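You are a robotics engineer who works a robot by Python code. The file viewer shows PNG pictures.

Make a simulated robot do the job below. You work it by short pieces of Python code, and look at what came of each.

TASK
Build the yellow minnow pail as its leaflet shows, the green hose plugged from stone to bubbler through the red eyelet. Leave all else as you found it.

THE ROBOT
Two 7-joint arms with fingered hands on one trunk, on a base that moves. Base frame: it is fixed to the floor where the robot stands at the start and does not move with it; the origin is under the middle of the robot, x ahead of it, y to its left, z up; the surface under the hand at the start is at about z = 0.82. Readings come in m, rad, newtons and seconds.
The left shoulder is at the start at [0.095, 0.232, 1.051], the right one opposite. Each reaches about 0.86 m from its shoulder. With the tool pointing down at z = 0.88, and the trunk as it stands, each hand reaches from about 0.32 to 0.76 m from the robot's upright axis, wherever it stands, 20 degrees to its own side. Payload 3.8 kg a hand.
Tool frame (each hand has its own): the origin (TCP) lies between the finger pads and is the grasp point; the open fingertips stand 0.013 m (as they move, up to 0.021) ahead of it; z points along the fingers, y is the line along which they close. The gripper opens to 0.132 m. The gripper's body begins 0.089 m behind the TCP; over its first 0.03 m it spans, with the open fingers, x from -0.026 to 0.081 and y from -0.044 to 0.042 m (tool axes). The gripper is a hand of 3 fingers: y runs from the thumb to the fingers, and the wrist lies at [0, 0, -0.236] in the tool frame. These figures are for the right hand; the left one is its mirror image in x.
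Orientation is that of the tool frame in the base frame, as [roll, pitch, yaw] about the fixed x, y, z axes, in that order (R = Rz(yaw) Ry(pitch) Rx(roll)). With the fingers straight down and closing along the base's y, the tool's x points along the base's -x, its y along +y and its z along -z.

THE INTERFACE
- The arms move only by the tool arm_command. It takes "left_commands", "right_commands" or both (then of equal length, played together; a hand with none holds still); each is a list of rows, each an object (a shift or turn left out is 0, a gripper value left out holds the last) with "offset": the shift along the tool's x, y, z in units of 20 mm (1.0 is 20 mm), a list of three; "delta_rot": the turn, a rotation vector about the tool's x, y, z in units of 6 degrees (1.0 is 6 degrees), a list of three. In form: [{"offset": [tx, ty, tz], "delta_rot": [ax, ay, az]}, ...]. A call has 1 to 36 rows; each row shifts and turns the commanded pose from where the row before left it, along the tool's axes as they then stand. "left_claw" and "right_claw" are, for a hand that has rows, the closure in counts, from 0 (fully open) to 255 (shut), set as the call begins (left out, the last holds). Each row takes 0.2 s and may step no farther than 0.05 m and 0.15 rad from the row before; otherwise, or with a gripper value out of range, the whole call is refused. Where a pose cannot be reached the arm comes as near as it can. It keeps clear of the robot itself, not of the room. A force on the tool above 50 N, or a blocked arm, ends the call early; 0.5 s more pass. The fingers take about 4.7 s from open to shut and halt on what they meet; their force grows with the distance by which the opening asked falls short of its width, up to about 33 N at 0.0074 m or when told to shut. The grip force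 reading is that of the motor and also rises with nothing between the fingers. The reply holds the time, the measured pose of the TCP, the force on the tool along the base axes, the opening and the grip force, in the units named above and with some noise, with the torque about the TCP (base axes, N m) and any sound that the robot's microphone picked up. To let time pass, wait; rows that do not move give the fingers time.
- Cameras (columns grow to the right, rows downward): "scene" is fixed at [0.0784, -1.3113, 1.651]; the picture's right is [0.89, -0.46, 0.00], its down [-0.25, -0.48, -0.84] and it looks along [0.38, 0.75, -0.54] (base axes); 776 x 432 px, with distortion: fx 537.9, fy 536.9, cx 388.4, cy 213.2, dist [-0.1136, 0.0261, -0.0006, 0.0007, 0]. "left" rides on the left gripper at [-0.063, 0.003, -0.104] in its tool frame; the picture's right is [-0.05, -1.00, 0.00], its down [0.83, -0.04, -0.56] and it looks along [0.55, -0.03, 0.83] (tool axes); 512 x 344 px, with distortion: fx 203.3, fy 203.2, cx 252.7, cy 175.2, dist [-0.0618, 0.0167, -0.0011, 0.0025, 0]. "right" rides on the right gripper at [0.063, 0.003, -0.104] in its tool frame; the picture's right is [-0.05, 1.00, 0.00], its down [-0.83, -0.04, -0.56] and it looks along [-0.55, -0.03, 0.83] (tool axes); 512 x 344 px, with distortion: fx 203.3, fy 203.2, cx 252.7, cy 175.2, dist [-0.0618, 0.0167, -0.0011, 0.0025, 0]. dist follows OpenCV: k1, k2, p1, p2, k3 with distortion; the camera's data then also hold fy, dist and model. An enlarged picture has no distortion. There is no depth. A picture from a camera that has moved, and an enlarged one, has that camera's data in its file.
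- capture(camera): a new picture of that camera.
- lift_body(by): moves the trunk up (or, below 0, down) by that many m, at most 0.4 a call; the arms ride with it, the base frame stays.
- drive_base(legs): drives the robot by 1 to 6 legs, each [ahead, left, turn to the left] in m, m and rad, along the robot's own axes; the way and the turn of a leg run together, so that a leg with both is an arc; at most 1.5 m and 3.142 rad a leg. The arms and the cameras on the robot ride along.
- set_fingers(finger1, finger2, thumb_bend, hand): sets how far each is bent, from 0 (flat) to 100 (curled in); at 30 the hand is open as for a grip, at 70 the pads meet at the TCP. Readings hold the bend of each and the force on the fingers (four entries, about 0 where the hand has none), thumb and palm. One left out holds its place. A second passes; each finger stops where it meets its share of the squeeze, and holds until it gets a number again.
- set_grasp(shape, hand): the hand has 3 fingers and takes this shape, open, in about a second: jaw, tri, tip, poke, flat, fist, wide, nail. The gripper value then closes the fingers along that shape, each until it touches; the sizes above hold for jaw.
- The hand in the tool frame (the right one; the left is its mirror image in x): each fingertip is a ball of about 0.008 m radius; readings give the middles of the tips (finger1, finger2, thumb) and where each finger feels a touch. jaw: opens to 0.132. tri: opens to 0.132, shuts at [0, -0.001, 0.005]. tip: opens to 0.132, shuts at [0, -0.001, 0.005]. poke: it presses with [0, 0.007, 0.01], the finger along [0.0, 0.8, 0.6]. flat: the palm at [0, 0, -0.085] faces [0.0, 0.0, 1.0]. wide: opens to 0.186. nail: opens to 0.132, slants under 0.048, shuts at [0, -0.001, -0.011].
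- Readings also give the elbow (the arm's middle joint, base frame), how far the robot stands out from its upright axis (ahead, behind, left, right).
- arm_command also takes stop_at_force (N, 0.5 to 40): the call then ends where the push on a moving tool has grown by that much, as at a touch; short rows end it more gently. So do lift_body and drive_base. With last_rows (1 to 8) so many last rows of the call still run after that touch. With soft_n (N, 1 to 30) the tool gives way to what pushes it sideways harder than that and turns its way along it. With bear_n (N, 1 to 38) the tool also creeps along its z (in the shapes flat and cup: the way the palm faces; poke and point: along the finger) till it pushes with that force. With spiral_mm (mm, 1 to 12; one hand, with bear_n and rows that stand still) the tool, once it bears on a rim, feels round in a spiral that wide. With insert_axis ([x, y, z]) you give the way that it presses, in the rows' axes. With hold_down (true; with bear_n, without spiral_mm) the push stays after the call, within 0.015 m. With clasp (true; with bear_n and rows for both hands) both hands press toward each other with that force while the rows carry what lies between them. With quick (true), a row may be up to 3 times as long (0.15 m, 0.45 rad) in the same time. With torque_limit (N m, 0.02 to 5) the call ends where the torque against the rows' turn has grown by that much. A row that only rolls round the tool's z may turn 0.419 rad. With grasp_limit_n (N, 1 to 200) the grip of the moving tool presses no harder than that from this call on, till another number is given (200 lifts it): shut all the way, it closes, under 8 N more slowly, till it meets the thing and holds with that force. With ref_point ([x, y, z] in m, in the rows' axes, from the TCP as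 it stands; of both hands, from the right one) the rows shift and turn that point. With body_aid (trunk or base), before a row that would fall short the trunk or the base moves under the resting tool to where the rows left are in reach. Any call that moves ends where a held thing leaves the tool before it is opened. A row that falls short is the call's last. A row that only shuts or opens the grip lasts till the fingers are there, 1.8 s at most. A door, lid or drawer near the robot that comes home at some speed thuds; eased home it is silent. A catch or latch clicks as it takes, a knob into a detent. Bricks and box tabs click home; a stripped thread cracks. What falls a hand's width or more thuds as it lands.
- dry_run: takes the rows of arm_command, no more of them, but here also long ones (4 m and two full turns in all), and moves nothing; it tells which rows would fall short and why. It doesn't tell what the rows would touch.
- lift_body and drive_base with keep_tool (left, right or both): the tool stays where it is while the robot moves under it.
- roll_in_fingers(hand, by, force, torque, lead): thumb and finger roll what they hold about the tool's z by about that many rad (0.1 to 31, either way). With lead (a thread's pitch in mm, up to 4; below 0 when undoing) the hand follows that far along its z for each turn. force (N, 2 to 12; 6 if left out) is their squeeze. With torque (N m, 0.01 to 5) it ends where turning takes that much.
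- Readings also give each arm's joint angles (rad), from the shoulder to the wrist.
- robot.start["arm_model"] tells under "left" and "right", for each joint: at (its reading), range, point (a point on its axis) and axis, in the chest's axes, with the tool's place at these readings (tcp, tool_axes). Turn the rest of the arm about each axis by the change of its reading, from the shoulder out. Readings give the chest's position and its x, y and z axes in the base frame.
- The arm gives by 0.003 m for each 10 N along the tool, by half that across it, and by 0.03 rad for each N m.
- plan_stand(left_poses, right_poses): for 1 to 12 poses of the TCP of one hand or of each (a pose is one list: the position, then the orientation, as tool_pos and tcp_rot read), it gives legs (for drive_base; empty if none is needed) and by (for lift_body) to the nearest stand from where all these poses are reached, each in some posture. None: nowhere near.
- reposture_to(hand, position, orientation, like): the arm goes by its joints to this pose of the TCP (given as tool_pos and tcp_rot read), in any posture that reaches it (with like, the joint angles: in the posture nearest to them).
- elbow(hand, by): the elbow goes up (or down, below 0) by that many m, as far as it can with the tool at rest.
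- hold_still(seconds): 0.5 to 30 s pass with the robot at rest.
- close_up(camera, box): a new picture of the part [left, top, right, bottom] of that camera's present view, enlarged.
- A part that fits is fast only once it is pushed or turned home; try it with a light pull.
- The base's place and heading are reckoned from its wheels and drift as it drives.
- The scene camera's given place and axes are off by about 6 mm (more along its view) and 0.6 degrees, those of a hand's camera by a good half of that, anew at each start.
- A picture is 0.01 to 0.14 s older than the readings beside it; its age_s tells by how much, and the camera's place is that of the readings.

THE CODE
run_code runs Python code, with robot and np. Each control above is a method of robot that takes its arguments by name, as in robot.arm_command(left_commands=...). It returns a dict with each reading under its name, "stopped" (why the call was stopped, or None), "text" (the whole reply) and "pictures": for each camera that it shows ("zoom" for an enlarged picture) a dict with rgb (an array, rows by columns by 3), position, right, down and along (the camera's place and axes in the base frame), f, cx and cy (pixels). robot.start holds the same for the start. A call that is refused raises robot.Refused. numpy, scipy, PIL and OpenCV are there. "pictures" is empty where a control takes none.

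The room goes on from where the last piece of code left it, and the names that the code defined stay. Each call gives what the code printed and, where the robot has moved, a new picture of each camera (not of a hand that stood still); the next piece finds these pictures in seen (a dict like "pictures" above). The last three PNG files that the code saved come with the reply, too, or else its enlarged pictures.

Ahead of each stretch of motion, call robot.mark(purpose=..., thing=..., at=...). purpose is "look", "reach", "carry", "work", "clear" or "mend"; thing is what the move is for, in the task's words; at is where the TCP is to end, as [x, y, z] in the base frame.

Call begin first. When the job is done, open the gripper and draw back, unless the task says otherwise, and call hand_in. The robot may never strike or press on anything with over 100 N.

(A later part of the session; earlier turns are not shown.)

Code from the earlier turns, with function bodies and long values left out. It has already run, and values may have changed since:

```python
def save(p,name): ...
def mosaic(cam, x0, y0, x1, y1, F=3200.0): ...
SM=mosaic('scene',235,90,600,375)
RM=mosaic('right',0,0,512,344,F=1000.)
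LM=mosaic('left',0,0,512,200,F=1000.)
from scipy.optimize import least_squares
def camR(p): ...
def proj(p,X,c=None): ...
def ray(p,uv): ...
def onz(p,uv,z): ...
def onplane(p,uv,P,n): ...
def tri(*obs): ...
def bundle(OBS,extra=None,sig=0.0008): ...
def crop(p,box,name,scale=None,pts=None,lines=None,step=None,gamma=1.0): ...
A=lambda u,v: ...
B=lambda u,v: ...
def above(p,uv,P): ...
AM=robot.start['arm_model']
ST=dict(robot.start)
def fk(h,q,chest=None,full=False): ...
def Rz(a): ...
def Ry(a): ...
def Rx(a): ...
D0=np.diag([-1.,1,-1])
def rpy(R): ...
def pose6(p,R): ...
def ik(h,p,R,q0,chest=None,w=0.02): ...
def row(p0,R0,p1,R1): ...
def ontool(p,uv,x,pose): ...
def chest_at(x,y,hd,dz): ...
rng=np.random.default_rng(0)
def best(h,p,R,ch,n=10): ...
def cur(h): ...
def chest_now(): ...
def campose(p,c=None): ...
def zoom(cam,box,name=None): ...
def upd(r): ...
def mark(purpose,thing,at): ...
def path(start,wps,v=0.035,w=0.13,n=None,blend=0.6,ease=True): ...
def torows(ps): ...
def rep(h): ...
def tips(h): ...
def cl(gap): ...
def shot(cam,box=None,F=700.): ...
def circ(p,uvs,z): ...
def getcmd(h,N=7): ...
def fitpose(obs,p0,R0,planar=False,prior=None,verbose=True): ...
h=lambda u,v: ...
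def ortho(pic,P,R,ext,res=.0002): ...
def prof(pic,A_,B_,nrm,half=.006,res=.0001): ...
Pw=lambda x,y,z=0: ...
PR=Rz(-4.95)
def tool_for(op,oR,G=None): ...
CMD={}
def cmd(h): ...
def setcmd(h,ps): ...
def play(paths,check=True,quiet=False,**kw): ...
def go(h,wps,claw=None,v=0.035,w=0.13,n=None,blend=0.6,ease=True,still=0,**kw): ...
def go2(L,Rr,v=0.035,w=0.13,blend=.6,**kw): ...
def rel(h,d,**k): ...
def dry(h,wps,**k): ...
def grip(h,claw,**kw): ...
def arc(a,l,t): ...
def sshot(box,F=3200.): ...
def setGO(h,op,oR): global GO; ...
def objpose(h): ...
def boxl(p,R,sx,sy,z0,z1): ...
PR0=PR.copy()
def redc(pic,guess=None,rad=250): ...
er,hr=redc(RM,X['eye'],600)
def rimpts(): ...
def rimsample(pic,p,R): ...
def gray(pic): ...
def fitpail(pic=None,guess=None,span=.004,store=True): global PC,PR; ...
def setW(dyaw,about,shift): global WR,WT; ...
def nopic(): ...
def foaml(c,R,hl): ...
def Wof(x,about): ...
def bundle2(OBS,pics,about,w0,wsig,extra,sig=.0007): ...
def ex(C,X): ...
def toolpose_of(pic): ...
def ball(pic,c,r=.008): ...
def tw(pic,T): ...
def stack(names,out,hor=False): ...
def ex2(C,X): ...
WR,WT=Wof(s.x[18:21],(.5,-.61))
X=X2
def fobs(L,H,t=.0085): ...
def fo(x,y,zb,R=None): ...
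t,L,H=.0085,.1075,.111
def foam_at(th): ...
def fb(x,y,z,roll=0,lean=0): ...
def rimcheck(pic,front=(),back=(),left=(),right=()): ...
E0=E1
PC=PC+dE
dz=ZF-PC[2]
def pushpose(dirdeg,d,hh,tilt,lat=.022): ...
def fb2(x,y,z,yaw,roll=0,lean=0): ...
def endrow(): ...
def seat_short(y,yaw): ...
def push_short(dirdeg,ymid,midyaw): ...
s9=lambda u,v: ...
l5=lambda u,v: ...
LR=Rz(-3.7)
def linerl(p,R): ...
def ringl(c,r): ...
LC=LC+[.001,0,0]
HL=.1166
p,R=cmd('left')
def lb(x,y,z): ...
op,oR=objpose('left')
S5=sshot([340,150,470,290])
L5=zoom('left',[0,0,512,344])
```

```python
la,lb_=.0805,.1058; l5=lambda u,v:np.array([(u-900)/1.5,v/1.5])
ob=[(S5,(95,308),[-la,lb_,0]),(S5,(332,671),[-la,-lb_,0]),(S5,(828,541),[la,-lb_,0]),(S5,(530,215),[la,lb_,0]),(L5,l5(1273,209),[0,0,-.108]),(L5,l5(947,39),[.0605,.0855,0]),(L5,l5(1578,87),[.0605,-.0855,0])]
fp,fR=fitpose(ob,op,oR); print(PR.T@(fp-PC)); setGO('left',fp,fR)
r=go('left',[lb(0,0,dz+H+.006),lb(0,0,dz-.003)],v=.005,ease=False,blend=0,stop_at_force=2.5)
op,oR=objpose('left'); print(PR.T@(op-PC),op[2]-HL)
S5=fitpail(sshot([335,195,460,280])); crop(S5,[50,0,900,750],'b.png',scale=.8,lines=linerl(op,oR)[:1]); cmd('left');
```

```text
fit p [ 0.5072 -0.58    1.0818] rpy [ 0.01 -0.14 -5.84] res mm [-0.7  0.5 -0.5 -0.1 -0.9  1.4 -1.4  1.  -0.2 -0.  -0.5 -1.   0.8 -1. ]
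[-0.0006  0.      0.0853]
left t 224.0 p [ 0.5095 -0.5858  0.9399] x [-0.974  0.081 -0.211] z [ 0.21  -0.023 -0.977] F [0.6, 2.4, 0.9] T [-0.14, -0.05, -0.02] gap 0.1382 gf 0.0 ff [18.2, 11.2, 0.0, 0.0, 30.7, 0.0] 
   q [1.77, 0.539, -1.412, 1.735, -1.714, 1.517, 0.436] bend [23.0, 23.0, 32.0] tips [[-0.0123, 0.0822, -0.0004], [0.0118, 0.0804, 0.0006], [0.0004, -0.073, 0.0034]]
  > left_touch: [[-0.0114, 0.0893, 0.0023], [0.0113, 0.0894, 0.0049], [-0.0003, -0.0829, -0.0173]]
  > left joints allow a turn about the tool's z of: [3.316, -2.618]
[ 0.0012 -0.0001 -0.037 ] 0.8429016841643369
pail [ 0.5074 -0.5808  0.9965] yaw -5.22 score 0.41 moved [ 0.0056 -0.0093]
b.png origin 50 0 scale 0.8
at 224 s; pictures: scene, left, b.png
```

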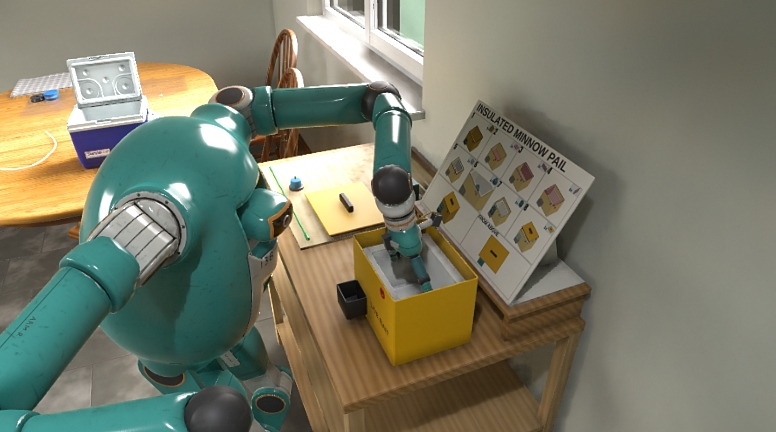

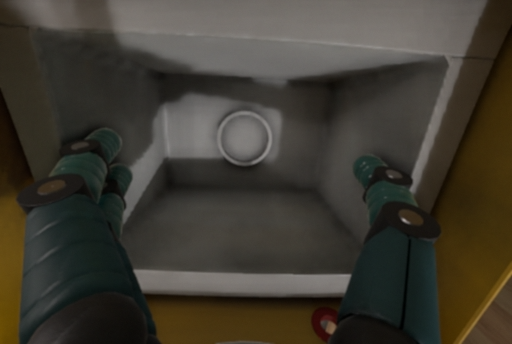

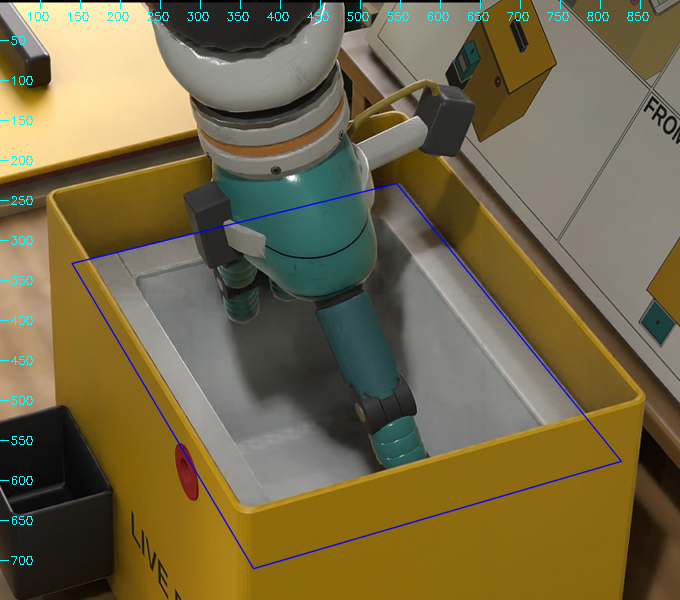

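```python
mark('clear','white liner',Pw(0,.03,.05))
r=upd(robot.arm_command(left_commands=[dict(offset=[0,0,0])],left_claw=round(255*(1-.11/.186)))); rep('left')
if r['stopped']: CMD.pop('left',None)
assert max(ST['left_finger forces'])<1
p,R=cmd('left')
go('left',[(p+[0,0,.07],None),(Pw(0,.02,.045),None)],v=.035)
Lq=shot('left',[40,0,500,250],F=450.)
crop(Lq,[0,0,1250,700],'a.png',scale=1,lines=linerl(Pw(0,0,dz+HL),PR)[:1]+[ringl(Pw(0,0,dz+.008),.0235)],gamma=.8)
```

```text
left t 226.0 p [ 0.5101 -0.5868  0.9387] x [-0.974  0.08  -0.21 ] z [ 0.21  -0.019 -0.978] F [-0.6, -1.7, -0.2] T [0.01, -0.01, -0.01] gap 0.1079 gf 0.1 ff [0.1, 0.1, 0.1, 0.0, 0.0, 0.0] 
   q [1.77, 0.538, -1.414, 1.733, -1.712, 1.518, 0.436] bend [37.0, 37.0, 38.0] tips [[-0.0116, 0.0624, 0.0058], [0.0119, 0.062, 0.0048], [0.0004, -0.064, 0.0042]]
  > left joints allow a turn about the tool's z of: [3.316, -2.618]
left t 227.5 p [ 0.5086 -0.5614  1.04  ] x [-0.974  0.08  -0.21 ] z [ 0.209 -0.021 -0.978] F [0.1, -0.3, -0.2] T [-0.02, 0.01, -0.01] gap 0.1096 gf 0.1 ff [0.1, 0.0, 0.0, 0.0, 0.0, 0.0] 
   q [1.901, 0.656, -1.281, 1.803, -1.534, 1.655, 0.412] bend [36.0, 36.0, 37.0] tips [[-0.0116, 0.0624, 0.0058], [0.0119, 0.063, 0.0048], [0.0004, -0.064, 0.0042]]
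  > left joints allow a turn about the tool's z of: [3.316, -2.618]
a.png origin 0 0 scale 1
at 227 s; pictures: scene, left, a.png
```

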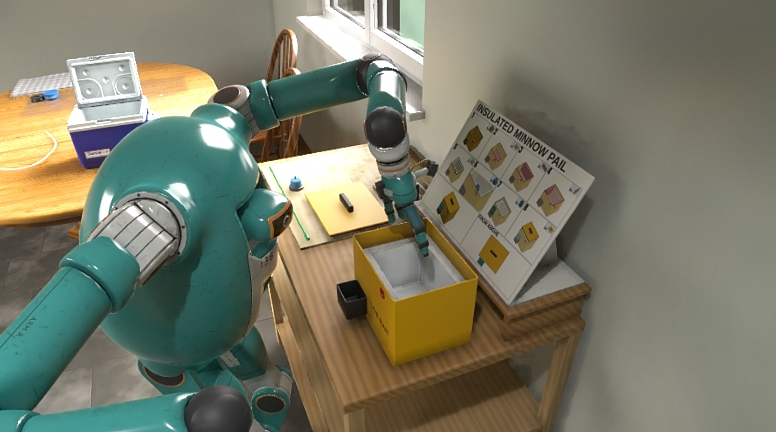

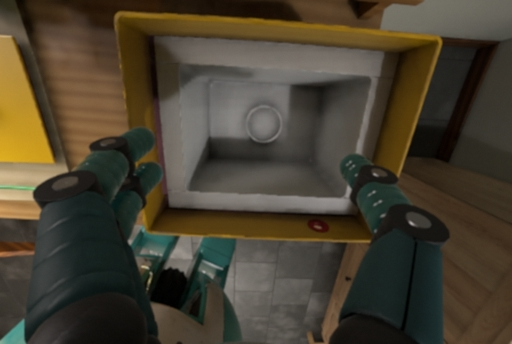

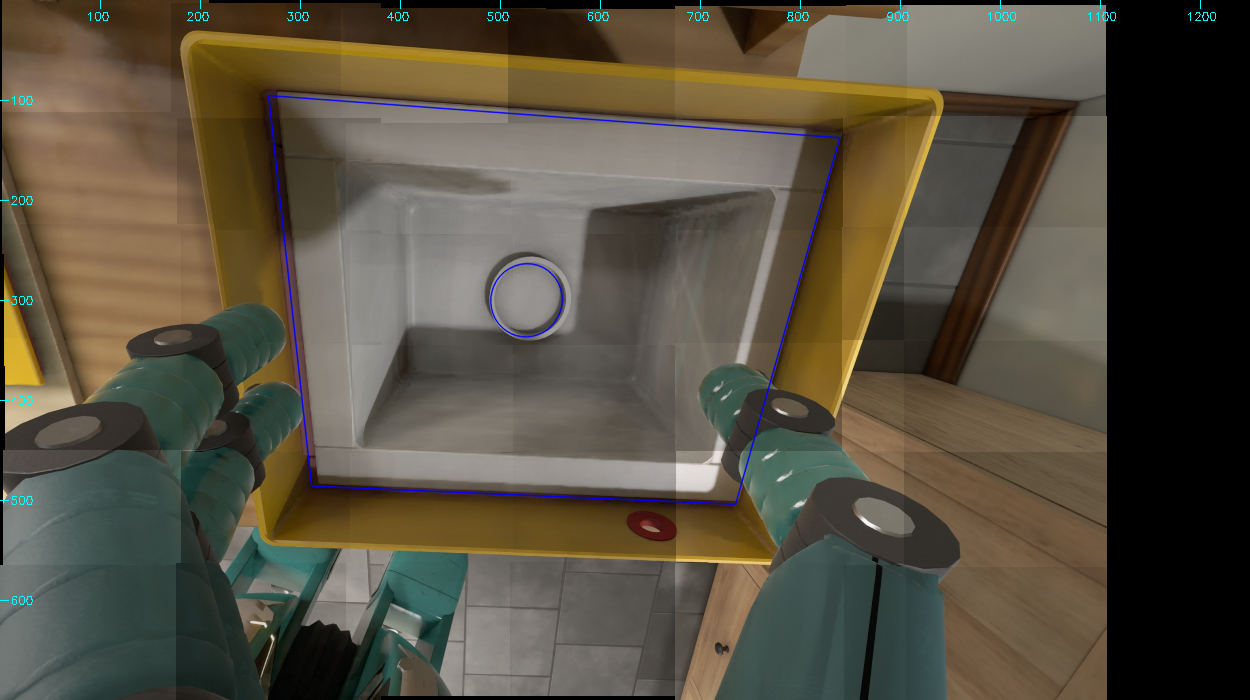

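```python
Le=zoom('left',[275,197,360,254]); Le['W']=(WR.copy(),WT.copy()); crop(Le,[156,103,356,243],'a.png',scale=3)
Lr3=zoom('left',[222,96,307,153]); Lr3['W']=(WR.copy(),WT.copy()); crop(Lr3,[106,33,406,313],'b.png',scale=1.5)
crop(SM,[425,870,495,945],'c.png',scale=5.6); stack(['a.png','b.png','c.png'],'ab.png',True)
crop(LM,[670,400,830,490],'a.png',scale=4.5); crop(LM,[1830,550,1990,640],'b.png',scale=4.5); stack(['a.png','b.png'],'cd.png',True)
stack(['ab.png','cd.png'],'e.png')
Rb=lambda u,v:np.array([340+u/5,900+v/5])
for u in[(391,382),(657,312),(590,283),(455,411),(500,303),(560,385)]: P=PR0.T@(onplane(RM,Rb(*u),E0,PR0[:,0])-onplane(RM,er,E0,PR0[:,0])); print(P,np.linalg.norm(P))
Ra=lambda u,v:np.array([2300+u/4,720+v/4]); sn=X['sn']
print('stone: nipple top, foot',above(RM,Ra(863,625),sn),above(RM,Ra(752,568),sn))
print('bubbler nipple',above(SM,A(775,829),X['bn']),above(SM,A(774,873),X['bn']),22/2/3200*np.linalg.norm(X['bn']-SM['position']))
fitpail(); rimcheck(Lq,front=(.0,.05),back=(-.05,.05),left=(.03,),right=(.03,))
```

```text
a.png origin 156 103 scale 3
b.png origin 106 33 scale 1.5
c.png origin 425 870 scale 5.6
a.png origin 670 400 scale 4.5
b.png origin 1830 550 scale 4.5
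[-0.     -0.0052  0.0025] 0.005747479320549708
[-0.      0.004  -0.0045] 0.005980435561345566
[-0.     -0.0014 -0.0069] 0.007045045580536395
[ 0.     -0.      0.0048] 0.004776874768184134
[-0.     -0.0048 -0.0048] 0.006812859593658844
[0.     0.0036 0.0023] 0.004291167854303663
stone: nipple top, foot [0.4724 0.0571 0.8715] [0.4725 0.057  0.8608]
bubbler nipple [ 0.7065 -0.2143  0.9401] [ 0.7064 -0.2143  0.9287] 0.004987680653042376
pail [ 0.5074 -0.5808  0.9965] yaw -5.25 score 0.5 moved [ 0.0057 -0.0092]
front 0.0 [(-3.2, 5.4), (-1.6, 5.2), (-0.1, -9.5)]
front 0.05 [(-3.3, 6.0), (-1.6, 2.9), (-0.2, -10.7)]
back -0.05 [(-4.4, 5.8), (-2.0, -5.3), (-1.4, -7.9)]
back 0.05 [(-4.6, 7.0), (-1.5, -21.8)]
left 0.03 [(-1.6, 5.3), (-0.5, 4.8), (0.1, -5.9)]
right 0.03 [(-5.3, 7.4), (-3.7, 7.3), (-2.3, -24.5)]
at 227 s; pictures: e.png
```

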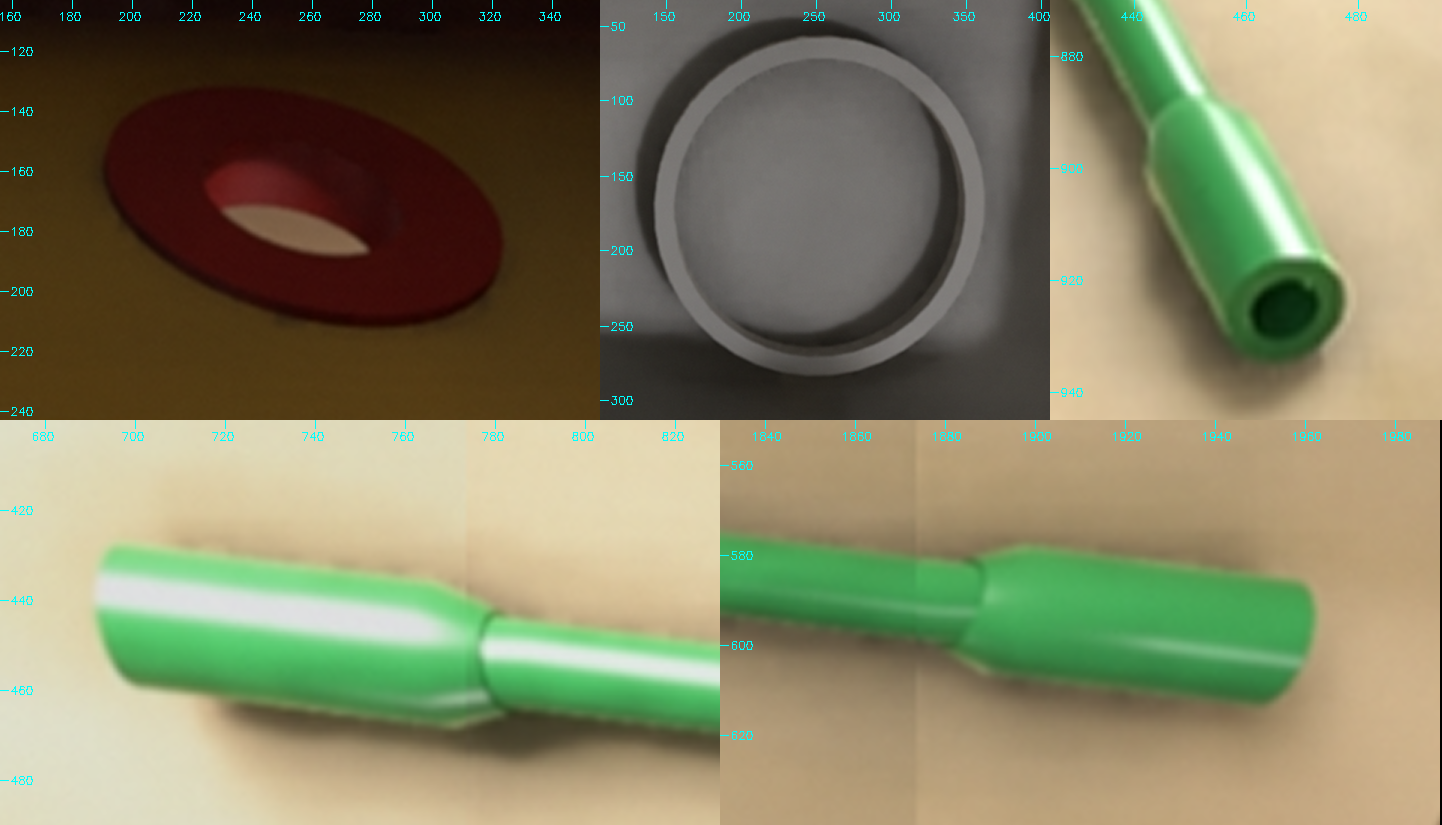

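```python
def Rxz(x,z):
    z=np.array(z,float)/np.linalg.norm(z); x=np.array(x,float); x=x-z*(x@z); x/=np.linalg.norm(x); return np.c_[x,np.cross(z,x),z]
def hz(az,el=0): return np.array([np.cos(np.radians(az))*np.cos(np.radians(el)),np.sin(np.radians(az))*np.cos(np.radians(el)),-np.sin(np.radians(el))])
def follow(hn,q,start,seq,ch):
    rg=np.array(AM[hn]['range']); out=[]
    for n,(p,R) in seq:
        worst=0
        for pp,RR in path(start,[(p,R)],v=.04,w=.15,ease=False)[1:]:
            # drift toward joint middles in the null space
            q=q-0.06*((q-rg.mean(1))/(np.ptp(rg,axis=1)/2))**5
            q,e=ik(hn,pp,RR,q,ch); worst=max(worst,e)
        start=(np.array(p),R); el=fk(hn,q,ch,True)[2][3]
        print('  ',n.ljust(8),q.round(2),'elbow',el.round(2),'' if worst<.001 else 'FAIL %.3f %.3f'%(worst,e))
    return q
seqL=[('over',([.45,-.2,1.03],Rz(-50)@D0)),('pickL',([.437,.197,.84],Rz(-94)@D0)),('plug',([.472,.057,.883],Rxz([0,0,-1],hz(0)))),('stone',([.472,.057,.857],Rz(-30)@D0)),('up',([.5,-.5,1.05],Rz(-30)@D0)),('place',([.508,-.583,.876],Rz(-30)@D0)),('bub',([.706,-.214,.915],Rz(-4)@Ry(-30)@D0)),('pocket',([.40,-.51,.93],Rz(-5)@Ry(-30)@D0)),('recv',([.385,-.63,.976],PR@Rx(-40)@D0)),('plug2',([.40,-.51,.965],Rxz([0,0,-1],hz(-45)))),('lid',([.558,-.126,.86],Rz(-94)@D0)),('lid2',([.508,-.58,1.05],Rz(-95)@D0))]
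seqR=[('over',([.35,-.6,1.06],Rz(-70)@D0)),('pickR',([.412,-.17,.84],Rz(-94)@D0)),('hold',([.45,-.74,1.05],Rz(-130)@D0)),('thread',([.46,-.64,.98],Rz(-185)@D0))]
for st in [(0,-.34,-10,0),(.02,-.30,0,0),(-.02,-.34,-20,0)]:
    ch=chest_at(*st); print(st)
    follow('left',np.array(ST['left_joint angles']),fk('left',ST['left_joint angles'],ch),seqL,ch)
    follow('right',np.array(ST['right_joint angles']),fk('right',ST['right_joint angles'],ch),seqR,ch)
```

```text
(0, -0.34, -10, 0)
   over     [ 1.66  1.27 -1.19  2.   -1.35  1.61 -1.16] elbow [0.34 0.08 1.25] 
   pickL    [ 0.03  1.62 -0.18  1.59 -1.57  1.23 -2.97] elbow [0.15 0.21 1.17] FAIL 0.015 0.015
   plug     [-0.33  0.27  0.36  2.04 -1.68  0.12 -2.59] elbow [-0.06  0.01  0.89] FAIL 0.008 0.000
   stone    [ 0.37  0.98  0.12  1.76 -2.12  1.94 -1.71] elbow [0.2  0.14 1.  ] 
   up       [ 1.8   0.23 -0.9   0.97 -1.78  1.88 -0.84] elbow [ 0.38 -0.24  1.2 ] 
   place    [ 1.76 -0.2  -1.11  0.27 -1.81  1.46 -1.12] elbow [ 0.31 -0.34  1.15] FAIL 0.012 0.012
   bub      [ 1.4   0.93 -1.16  1.37 -2.09  1.16 -0.64] elbow [0.38 0.01 1.14] 
   pocket   [ 1.64  0.25 -1.32  1.78 -2.21  1.75  0.32] elbow [ 0.39 -0.22  1.14] 
   recv     [ 1.44  0.28 -0.98  1.55 -1.88  1.14 -0.05] elbow [ 0.38 -0.19  1.09] 
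   plug2    [ 2.45 -0.37 -2.54  2.11 -2.8   1.77  1.72] elbow [ 0.22 -0.4   1.27] FAIL 0.026 0.014
   lid      [ 1.94  1.08 -2.23  1.55 -1.12  0.88 -2.46] elbow [0.37 0.02 1.28] FAIL 0.132 0.000
   lid2     [ 2.13 -0.16 -1.77  0.11 -0.93  1.66 -2.35] elbow [ 0.29 -0.36  1.23] FAIL 0.011 0.011
   over     [-0.75  2.54  1.17  1.92  2.13 -1.31  0.44] elbow [ 0.13 -0.79  1.36] 
   pickR    [-1.12  2.54  1.35  2.42  1.46 -0.65  1.6 ] elbow [ 0.15 -0.81  1.3 ] FAIL 0.403 0.364
   hold     [-1.12  2.54  1.38  1.36  1.99 -1.48  1.02] elbow [ 0.15 -0.81  1.3 ] FAIL 0.401 0.006
   thread   [-1.12  2.54  1.3   1.69  1.93 -1.19  2.26] elbow [ 0.15 -0.81  1.3 ] FAIL 0.050 0.050
(0.02, -0.3, 0, 0)
   over     [ 1.76  0.94 -1.22  1.86 -1.38  1.62 -1.12] elbow [0.35 0.08 1.25] 
   pickL    [ 1.14  1.61 -1.36  1.64 -1.45  1.1  -2.93] elbow [0.17 0.24 1.21] 
   plug     [-0.18  0.85 -0.28  2.07 -1.23 -0.54 -2.79] elbow [-0.03  0.18  0.96] 
   stone    [ 1.94  1.1  -2.54  2.14  0.5  -0.6  -2.97] elbow [0.31 0.13 1.27] FAIL 0.162 0.162
   up       [ 2.26 -0.26 -2.35  0.19 -0.26  1.62 -1.29] elbow [ 0.29 -0.29  1.24] FAIL 0.151 0.001
   place    [ 2.07 -0.31 -2.27  0.4  -0.47  1.19 -1.12] elbow [ 0.3  -0.29  1.19] FAIL 0.086 0.086
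   bub      [ 2.15  0.39 -2.52  1.17 -0.94  0.43 -0.71] elbow [ 0.37 -0.1   1.29] FAIL 0.048 0.000
   pocket   [ 2.7  -0.2  -2.12  1.5  -1.15  0.65  0.33] elbow [ 0.22 -0.31  1.35] 
   recv     [ 2.06  0.09 -1.66  1.27 -1.02  0.54 -0.29] elbow [ 0.35 -0.2   1.25] 
   plug2    [ 2.43 -0.37 -2.39  1.93  0.17 -1.65 -1.63] elbow [ 0.25 -0.32  1.26] 
   lid      [ 2.01  0.74 -2.24  1.42 -0.97  0.86 -2.48] elbow [0.37 0.01 1.28] 
   lid2     [ 2.27 -0.22 -1.78  0.38 -0.79  1.5  -2.23] elbow [ 0.28 -0.29  1.26] FAIL 0.055 0.055
   over     [-0.31  2.21  0.69  2.16  2.12 -1.33  0.45] elbow [ 0.13 -0.79  1.35] 
   pickR    [-1.12  2.54  1.26  2.23  1.75 -0.66  1.36] elbow [ 0.25 -0.74  1.3 ] FAIL 0.281 0.281
   hold     [-0.96  2.18  1.14  1.56  1.98 -1.47  1.01] elbow [ 0.16 -0.81  1.3 ] FAIL 0.249 0.000
   thread   [-0.93  2.39  0.97  1.73  2.02 -1.18  2.22] elbow [ 0.21 -0.77  1.32] 
(-0.02, -0.34, -20, 0)
   over     [ 1.59  1.52 -1.17  2.09 -1.32  1.57 -1.16] elbow [0.34 0.08 1.26] 
   pickL    [ 2.05  2.1  -2.54  1.68 -1.45  0.93 -2.97] elbow [0.18 0.18 1.25] FAIL 0.028 0.028
   plug     [ 1.01  1.55 -2.33  2.06 -0.97 -1.81 -1.92] elbow [0.29 0.13 1.17] FAIL 0.076 0.000
   stone    [-0.71  2.54 -0.21  1.74 -0.27  0.48 -2.28] elbow [0.31 0.02 1.34] 
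   up       [-1.12  2.54  1.75  1.72 -1.36  1.26 -0.61] elbow [ 0.34 -0.01  1.31] FAIL 0.217 0.217
   place    [-1.12  2.54  1.24  1.92 -1.24  0.7  -0.81] elbow [ 0.35 -0.    1.3 ] FAIL 0.276 0.276
   bub      [-1.12  2.54  0.92  1.53 -1.66  0.6  -0.44] elbow [0.35 0.   1.29] FAIL 0.249 0.053
   pocket   [-1.12  2.54  1.37  2.31 -1.98  0.96  0.32] elbow [ 0.35 -0.01  1.3 ] FAIL 0.184 0.184
   recv     [-1.12  2.54  1.34  2.14 -1.33  0.33 -0.07] elbow [ 0.35 -0.01  1.3 ] FAIL 0.186 0.186
   plug2    [-1.12  2.54  1.34  2.45 -2.83  0.93  0.27] elbow [ 0.35 -0.01  1.3 ] FAIL 0.188 0.188
   lid      [-0.85  2.54  0.09  1.81 -2.83 -0.23 -0.7 ] elbow [0.33 0.01 1.32] FAIL 0.154 0.123
   lid2     [-0.91  2.54  1.41  1.71 -1.25  1.01 -1.69] elbow [ 0.33 -0.01  1.34] FAIL 0.287 0.287
   over     [-0.89  2.54  1.34  1.87  2.05 -1.26  0.36] elbow [ 0.04 -0.81  1.34] FAIL 0.069 0.069
   pickR    [-1.12  2.54  1.65  2.26  1.38 -0.82  1.57] elbow [ 0.05 -0.83  1.31] FAIL 0.475 0.475
   hold     [-1.12  2.54  1.44  1.51  1.95 -1.3   1.01] elbow [ 0.05 -0.83  1.3 ] FAIL 0.424 0.089
   thread   [-1.12  2.54  1.36  1.77  1.89 -1.07  2.19] elbow [ 0.05 -0.83  1.3 ] FAIL 0.130 0.130
at 227 s; pictures: none, as the robot has not moved
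```

```python
def emu(hn,st,seq,verbose=True):
    b=ST['robot x, y, heading']; Rb_=Rz(np.degrees(b[2])); cmd(hn)
    ps=[CMD[hn]]+[(Rb_@Rz(-st[2])@(np.array(p)-[st[0],st[1],0])+[b[0],b[1],0],Rb_@Rz(-st[2])@R) for n,(p,R) in seq]
    tx=robot.dry_run(**{hn+'_commands':torows(ps)})['text'].split('\n')[0]
    if verbose: print(hn,st,tx[:230])
    return tx
sB=[('over',([.45,.1,1.0],Rz(-60)@D0)),('pickL',([.437,.197,.84],Rz(-94)@D0)),('lift',([.44,.16,.93],Rz(-94)@D0)),('plug',([.472,.057,.91],Rxz([0,0,-1],hz(-45)))),('plug',([.472,.057,.883],Rxz([0,0,-1],hz(-45)))),('back',([.44,.09,.93],Rxz([0,0,-1],hz(-45,20)))),('stone',([.472,.057,.857],Rz(-60)@D0)),('up',([.5,-.1,1.05],Rz(-30)@D0))]
for st in [(0,-.15,0),(-.03,-.10,0),(0,-.22,5)]: emu('left',st,sB)
sR=[('over',([.35,-.45,1.06],Rz(-50)@D0)),('pickR',([.412,-.17,.84],Rz(-94)@D0)),('hold',([.45,-.33,1.05],Rz(-130)@D0)),('thread',([.46,-.25,.98],Rz(-185)@D0))]
for st in [(0,-.15,0),(-.03,-.10,0),(0,-.22,5)]: emu('right',st,sR)
def sols(hn,p,R,ch,n=30):
    rg=np.array(AM[hn]['range']); out=[]
    for i in range(n):
        q,e=ik(hn,np.array(p,float),R,rg[:,0]+np.ptp(rg,axis=1)*rng.uniform(.1,.9,7),ch)
        if e<1e-3: out.append((np.minimum(q-rg[:,0],rg[:,1]-q).min(),q,fk(hn,q,ch,True)[2][3]))
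    out.sort(key=lambda o:-o[0]); return out
ch=chest_at(0,-.15,0,0)
for az in(-75,-45,0):
    print('az',az)
    for m,q,el in sols('left',[.472,.057,.883],Rxz([0,0,-1],hz(az)),ch)[:4]: print(round(m,2),q.round(2),el.round(2))
nopic()
```

```text
left (0, -0.15, 0) every row is in reach
left (-0.03, -0.1, 0) every row is in reach
left (0, -0.22, 5) every row is in reach
right (0, -0.15, 0) right hand would fall short: row 2, 3, 4 (row 2: joint 1, 2 at its end (1 is at the shoulder); short by 0.212 m and 0.454 rad; another posture of the arm reaches the last pose; with body_aid the robot looks for a place from which 
right (-0.03, -0.1, 0) right hand would fall short: row 2, 3 (row 2: the arm would meet the other arm; short by 0.042 m and 0.087 rad; another posture of the arm reaches the last pose; with body_aid the robot looks for a place from which the rows are in
right (0, -0.22, 5) right hand would fall short: row 2, 3, 4 (row 2: joint 1, 2 at its end (1 is at the shoulder); short by 0.243 m and 0.524 rad; another posture of the arm reaches the last pose; with body_aid the robot looks for a place from which 
az -75
0.77 [ 1.15  1.2  -1.8   1.41  0.64  1.14  2.1 ] [0.23 0.34 1.12]
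0.69 [ 0.35  0.6   0.    1.38  2.16 -1.31 -0.01] [0.11 0.27 0.91]
0.68 [ 0.35  0.58  0.03  1.38  2.13 -1.33  0.01] [0.11 0.26 0.91]
0.49 [ 0.38  0.39  0.27  1.38  1.89 -1.52  0.09] [0.12 0.21 0.88]
az -45
0.67 [ 0.18  1.03 -0.54  1.85  0.27  0.35  2.14] [0.06 0.36 0.99]
0.66 [ 0.27  1.13 -0.7   1.85  0.63  0.41  1.84] [0.08 0.37 1.01]
0.65 [ 0.41  1.22 -0.92  1.86 -2.21 -0.51 -1.54] [0.11 0.38 1.04]
0.65 [ 0.51  1.26 -1.07  1.86  1.07  0.58  1.51] [0.12 0.38 1.06]
az 0
0.42 [-0.14  0.05 -0.2   2.09  2.43  0.25 -0.87] [-0.06  0.11  0.85]
0.42 [-0.15  0.02 -0.18  2.09 -0.62 -0.23  2.14] [-0.06  0.1   0.86]
0.41 [ 0.05  0.56 -0.57  2.1   2.04  0.75 -0.12] [0.01 0.25 0.89]
0.4 [ 0.35  0.86 -0.98  2.12  2.09  1.15  0.14] [0.1  0.32 0.95]
at 227 s; pictures: scene, n.png
```

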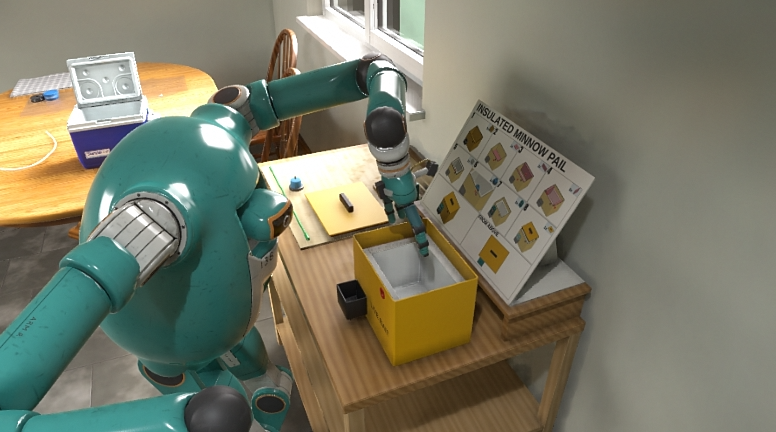

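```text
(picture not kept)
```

```python
def leg_to(x,y,hd):
    b=ST['robot x, y, heading']; tg=WR.T@(np.array([x,y,0])-WT); th=np.radians(hd)-rpy(WR)[2]-b[2]
    d=Rz(-np.degrees(b[2]))[:2,:2]@(tg[:2]-b[:2]); V=np.c_[arc(1,0,th),arc(0,1,th)]; a=np.linalg.solve(V,d); return [float(a[0]),float(a[1]),float(th)]
HLt=onz(LM,(670+100/4.5,400+195/4.5),.8328); HLs=onz(LM,(670+495/4.5,400+240/4.5),.8328); print('plug L tip, back',HLt,HLs)
mark('reach','green hose',HLt+[0,-.02,0])
leg=leg_to(0,-.15,0); print(leg)
r=upd(robot.drive_base(legs=[leg])); CMD.clear(); rep('left'); print(ST['robot x, y, heading'])
r=upd(robot.set_grasp(shape='nail',hand='left')); rep('left')
LB=shot('left',[0,0,512,130],F=600.); print(LB['rgb'].shape)
crop(LB,[0,0,1605,600],'a.png',scale=1,pts=[X[n] for n in('tFR','hR','lFR','lFL','sn')]); cmd('left');
```

```text
plug L tip, back [0.4379 0.2186 0.8328] [0.4363 0.1907 0.8328]
[-0.1841992161869347, 0.17094775353867606, 0.5146043960577334]
left t 230.0 p [ 0.4296 -0.1381  1.0405] x [-0.888 -0.41  -0.209] z [ 0.192  0.085 -0.978] F [0.2, 0.2, -0.2] T [0.0, -0.03, -0.01] gap 0.1096 gf 0.1 ff [0.0, 0.1, 0.1, 0.1, 0.1, 0.1] 
   q [1.901, 0.654, -1.281, 1.801, -1.534, 1.655, 0.412] bend [36.0, 36.0, 37.0] tips [[-0.0116, 0.0624, 0.0058], [0.0119, 0.063, 0.0048], [0.0004, -0.064, 0.0042]]
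[0.0066, -0.1479, -0.002]
left t 230.9 p [ 0.4296 -0.1382  1.0403] x [-0.887 -0.411 -0.208] z [ 0.19   0.085 -0.978] F [-0.1, 0.0, -0.2] T [0.05, -0.01, 0.02] gap 0.131 gf 0.1 ff [0.0, 0.0, 0.1, 0.0, 0.1, 0.1] 
   q [1.901, 0.654, -1.281, 1.801, -1.534, 1.655, 0.412] bend [30.0, 30.0, 31.0] tips [[-0.0123, 0.0741, 0.0045], [0.0116, 0.0731, 0.0047], [0.0005, -0.0747, 0.0043]]
(487, 1602, 3)
a.png origin 0 0 scale 1
at 231 s; pictures: scene, right, left, a.png
```

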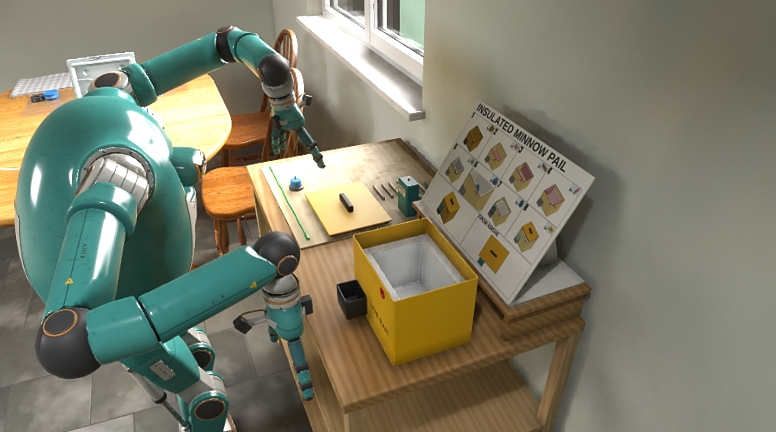

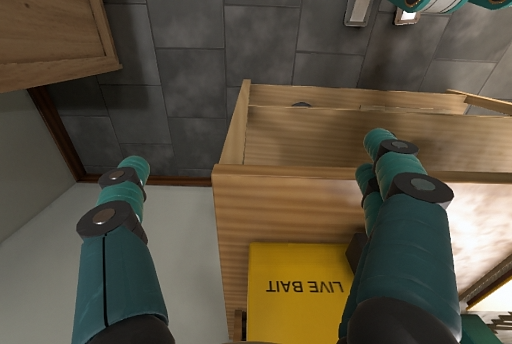

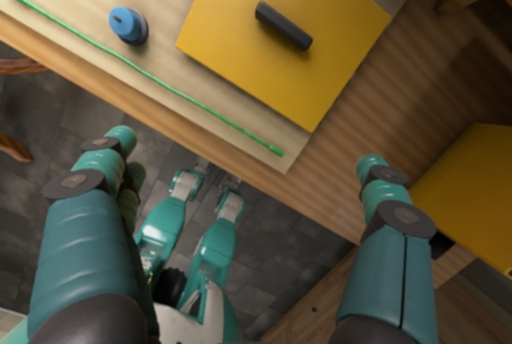

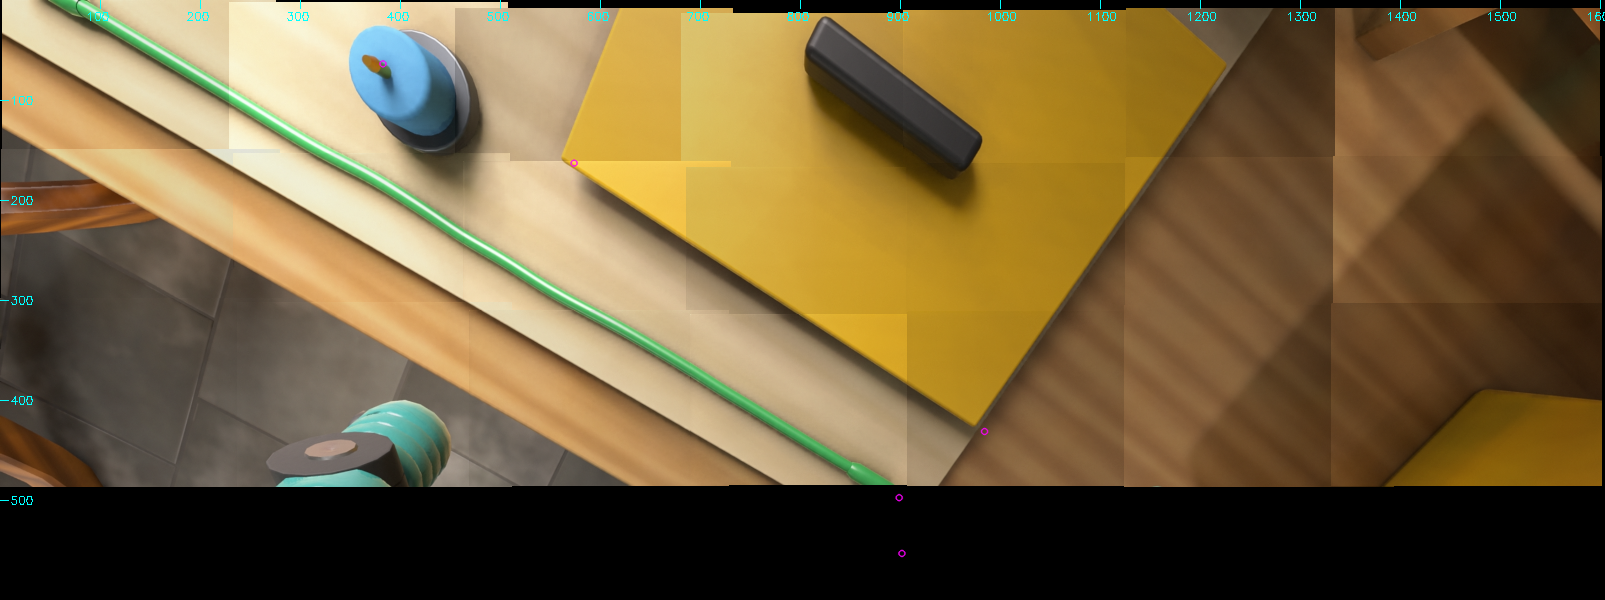

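```python
def register(obs,about):
    global WR,WT
    W0=(WR.copy(),WT.copy())
    def mk(x): R,T=Wof(x,about); return R@W0[0],R@W0[1]+T
    def res(x):
        W=mk(x); r=[]
        for pic,uv,P in obs:
            pic['W']=W; o,d=ray(pic,uv); e=np.array(P)-o; r+=list((e-d*(e@d))*1000)
        return np.array(r+[x[2]/.02])
    s=least_squares(res,np.zeros(3)); res(s.x); WR,WT=mk(s.x); print('register',s.x,np.linalg.norm(s.fun[:-1].reshape(-1,3),axis=1).round(1))
register([(LB,(562,158),X['lFL']),(LB,(974,426),X['lFR']),(LB,(1227,65),X['lBR']),(LB,(368,61),[.4724,.0571,.8715]),(LB,(79,7),HLs)],(.47,0))
ax=(HLt-HLs)/np.linalg.norm(HLt-HLs); Rh=Rxz(ax,[0,0,-1])
gp=HLt-ax*.0205; gp[2]=.828
mark('reach','green hose',gp+[0,0,.005])
go('left',[([.44,.08,.98],Rz(-55)@D0),(gp+[0,0,.07],Rh),(gp+[0,0,.03],Rh)],claw=cl(.022),v=.03,w=.12)
Lh=zoom('left',[180,80,320,200]); crop(Lh,[0,0,512,346],'a.png',scale=2,pts=[HLt,HLs],lines=[ball(Lh,c) for c in tips('left')])
S5=zoom('scene',[225,125,330,195]); crop(S5,[150,50,500,386],'b.png',scale=2); stack(['a.png','b.png'],'ab.png',True)
```

```text
register [ 0.0014 -0.0055 -0.005 ] [0.8 0.6 0.1 0.9 0.4]
left t 235.5 p [0.4368 0.1993 0.8581] x [ 0.058  0.998 -0.002] z [-0.002 -0.002 -1.   ] F [0.4, 0.6, -0.8] T [0.01, -0.01, 0.0] gap 0.0215 gf 0.0 ff [0.1, 0.0, 0.0, 0.0, 0.1, 0.1] 
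   q [1.225, 1.403, -1.269, 1.843, -1.609, 1.272, -2.468] bend [69.0, 69.0, 52.0] tips [[-0.0119, 0.0193, -0.0105], [0.0123, 0.019, -0.0111], [0.0006, -0.0197, -0.0116]]
  > left joints allow a turn about the tool's z of: [0.524, -5.411]
a.png origin 0 0 scale 2
b.png origin 150 50 scale 2
at 236 s; pictures: scene, left, ab.png
```

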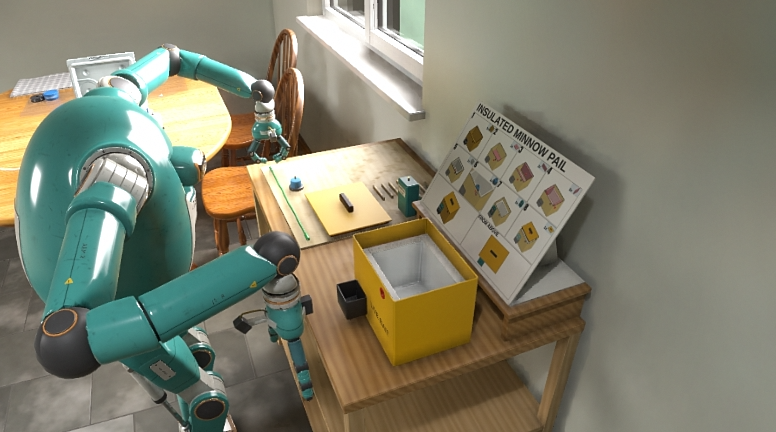

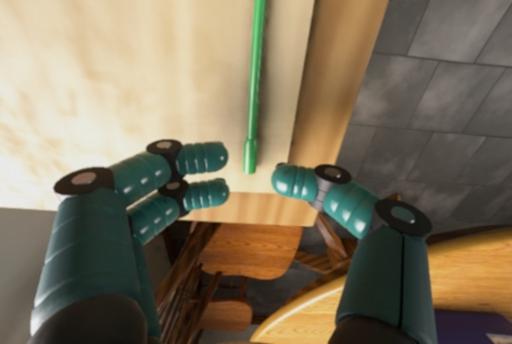

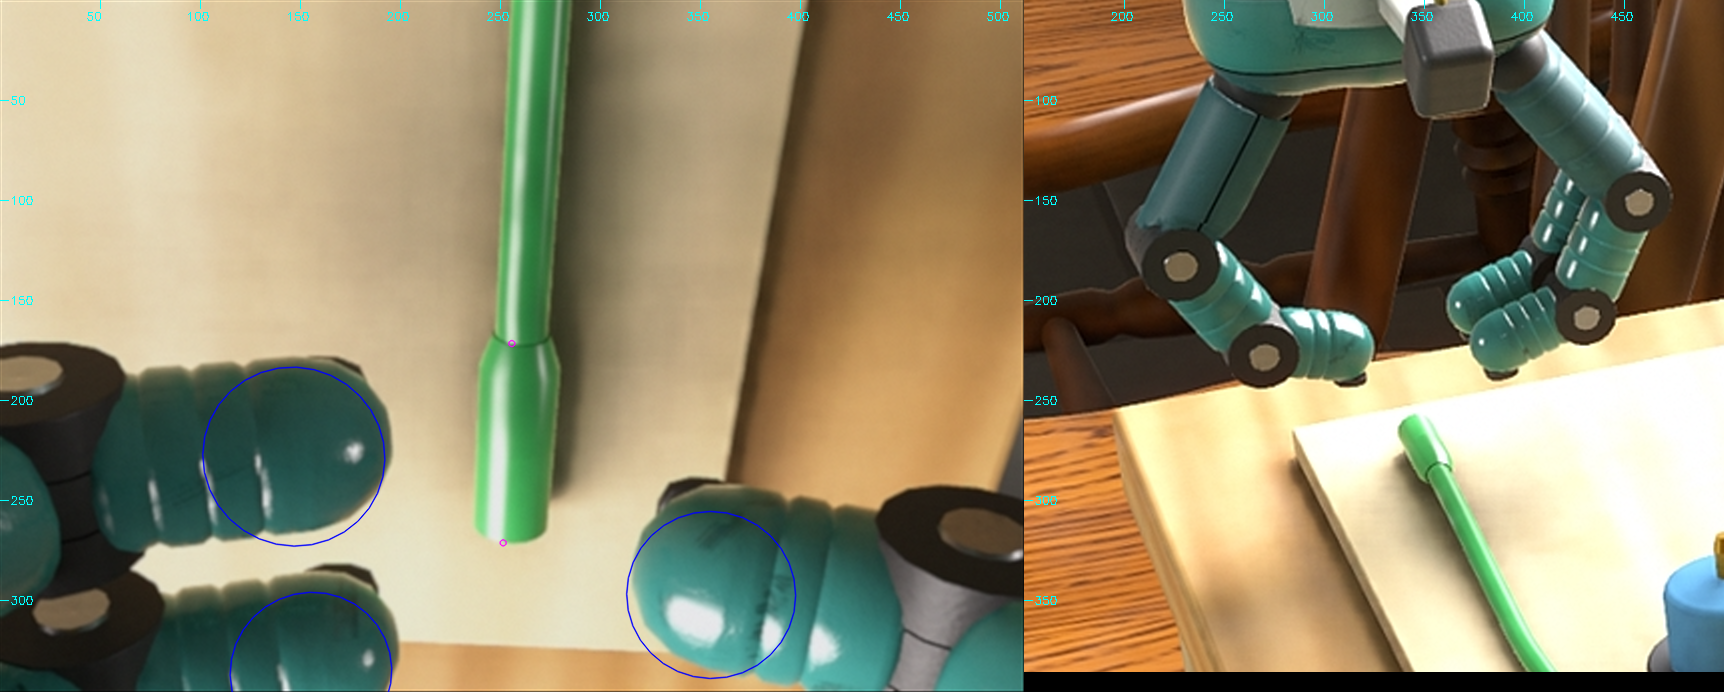

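```python
gp=gp+[-.0012,-.001,0]
go('left',[(gp+[0,0,.003],Rh)],v=.012,quiet=True)
Z=[dict(offset=[0,0,0])]
r=upd(robot.arm_command(left_commands=Z*4,bear_n=3)); rep('left')
r=upd(robot.arm_command(left_commands=Z*3,bear_n=3,left_claw=255,grasp_limit_n=5)); rep('left'); CMD.pop('left',None)
Lh=zoom('left',[180,100,320,220]); crop(Lh,[0,0,512,346],'a.png',scale=1.5)
r=upd(robot.arm_command(left_commands=[dict(offset=[0,0,-.4])]*4)); rep('left')
Lh=zoom('left',[180,100,320,220]); crop(Lh,[0,0,512,346],'b.png',scale=1.5); stack(['a.png','b.png'],'ab.png',True)
S5=zoom('scene',[225,125,330,195]); crop(S5,[150,50,500,436],'c.png',scale=2); cmd('left');
```

```text
left t 237.8 p [0.4357 0.1974 0.8264] x [ 0.058  0.998 -0.002] z [ 0.    -0.002 -1.   ] F [0.6, 0.2, 0.2] T [-0.02, 0.0, -0.02] gap 0.0215 gf 0.0 ff [0.1, 0.0, 0.0, 0.0, 0.1, 0.0] 
   q [1.211, 1.368, -1.328, 1.819, -1.649, 1.204, -2.456] bend [69.0, 69.0, 52.0] tips [[-0.0119, 0.0193, -0.0105], [0.0123, 0.019, -0.0111], [0.0006, -0.0197, -0.0116]]
  > left joints allow a turn about the tool's z of: [0.524, -5.411]
left t 240.0 p [0.4357 0.1974 0.826 ] x [ 0.058  0.998 -0.001] z [ 0.001 -0.001 -1.   ] F [0.7, -0.1, 2.1] T [0.02, 0.02, 0.03] gap 0.0014 gf 5.2 ff [0.2, 2.9, 0.1, 0.1, 5.5, 0.1] 
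   q [1.21, 1.367, -1.328, 1.817, -1.651, 1.204, -2.456] bend [76.0, 74.0, 89.0] tips [[-0.0127, 0.0047, -0.01], [0.0113, 0.0089, -0.0111], [0.0003, -0.012, -0.0115]]
  > left_touch: [-, [0.0119, 0.0033, -0.0081], [0.0003, -0.0068, -0.009]]
  > left joints allow a turn about the tool's z of: [0.524, -5.411]
a.png origin 0 0 scale 1.5
left t 241.2 p [0.4355 0.1974 0.8573] x [ 0.058  0.998 -0.002] z [ 0.    -0.002 -1.   ] F [-1.5, 0.1, 0.5] T [-0.01, -0.02, 0.01] gap 0.0013 gf 5.1 ff [0.0, 2.1, 0.2, 0.0, 4.9, 0.1] 
   q [1.246, 1.407, -1.299, 1.852, -1.607, 1.257, -2.457] bend [75.0, 74.0, 89.0] tips [[-0.0127, 0.0047, -0.01], [0.0113, 0.0089, -0.0111], [0.0003, -0.012, -0.0115]]
  > left_touch: [-, [0.0134, 0.0019, -0.0082], [-0.0006, -0.0051, -0.0097]]
  > left joints allow a turn about the tool's z of: [0.524, -5.411]
b.png origin 0 0 scale 1.5
c.png origin 150 50 scale 2
at 241 s; pictures: scene, left, ab.png, c.png
```

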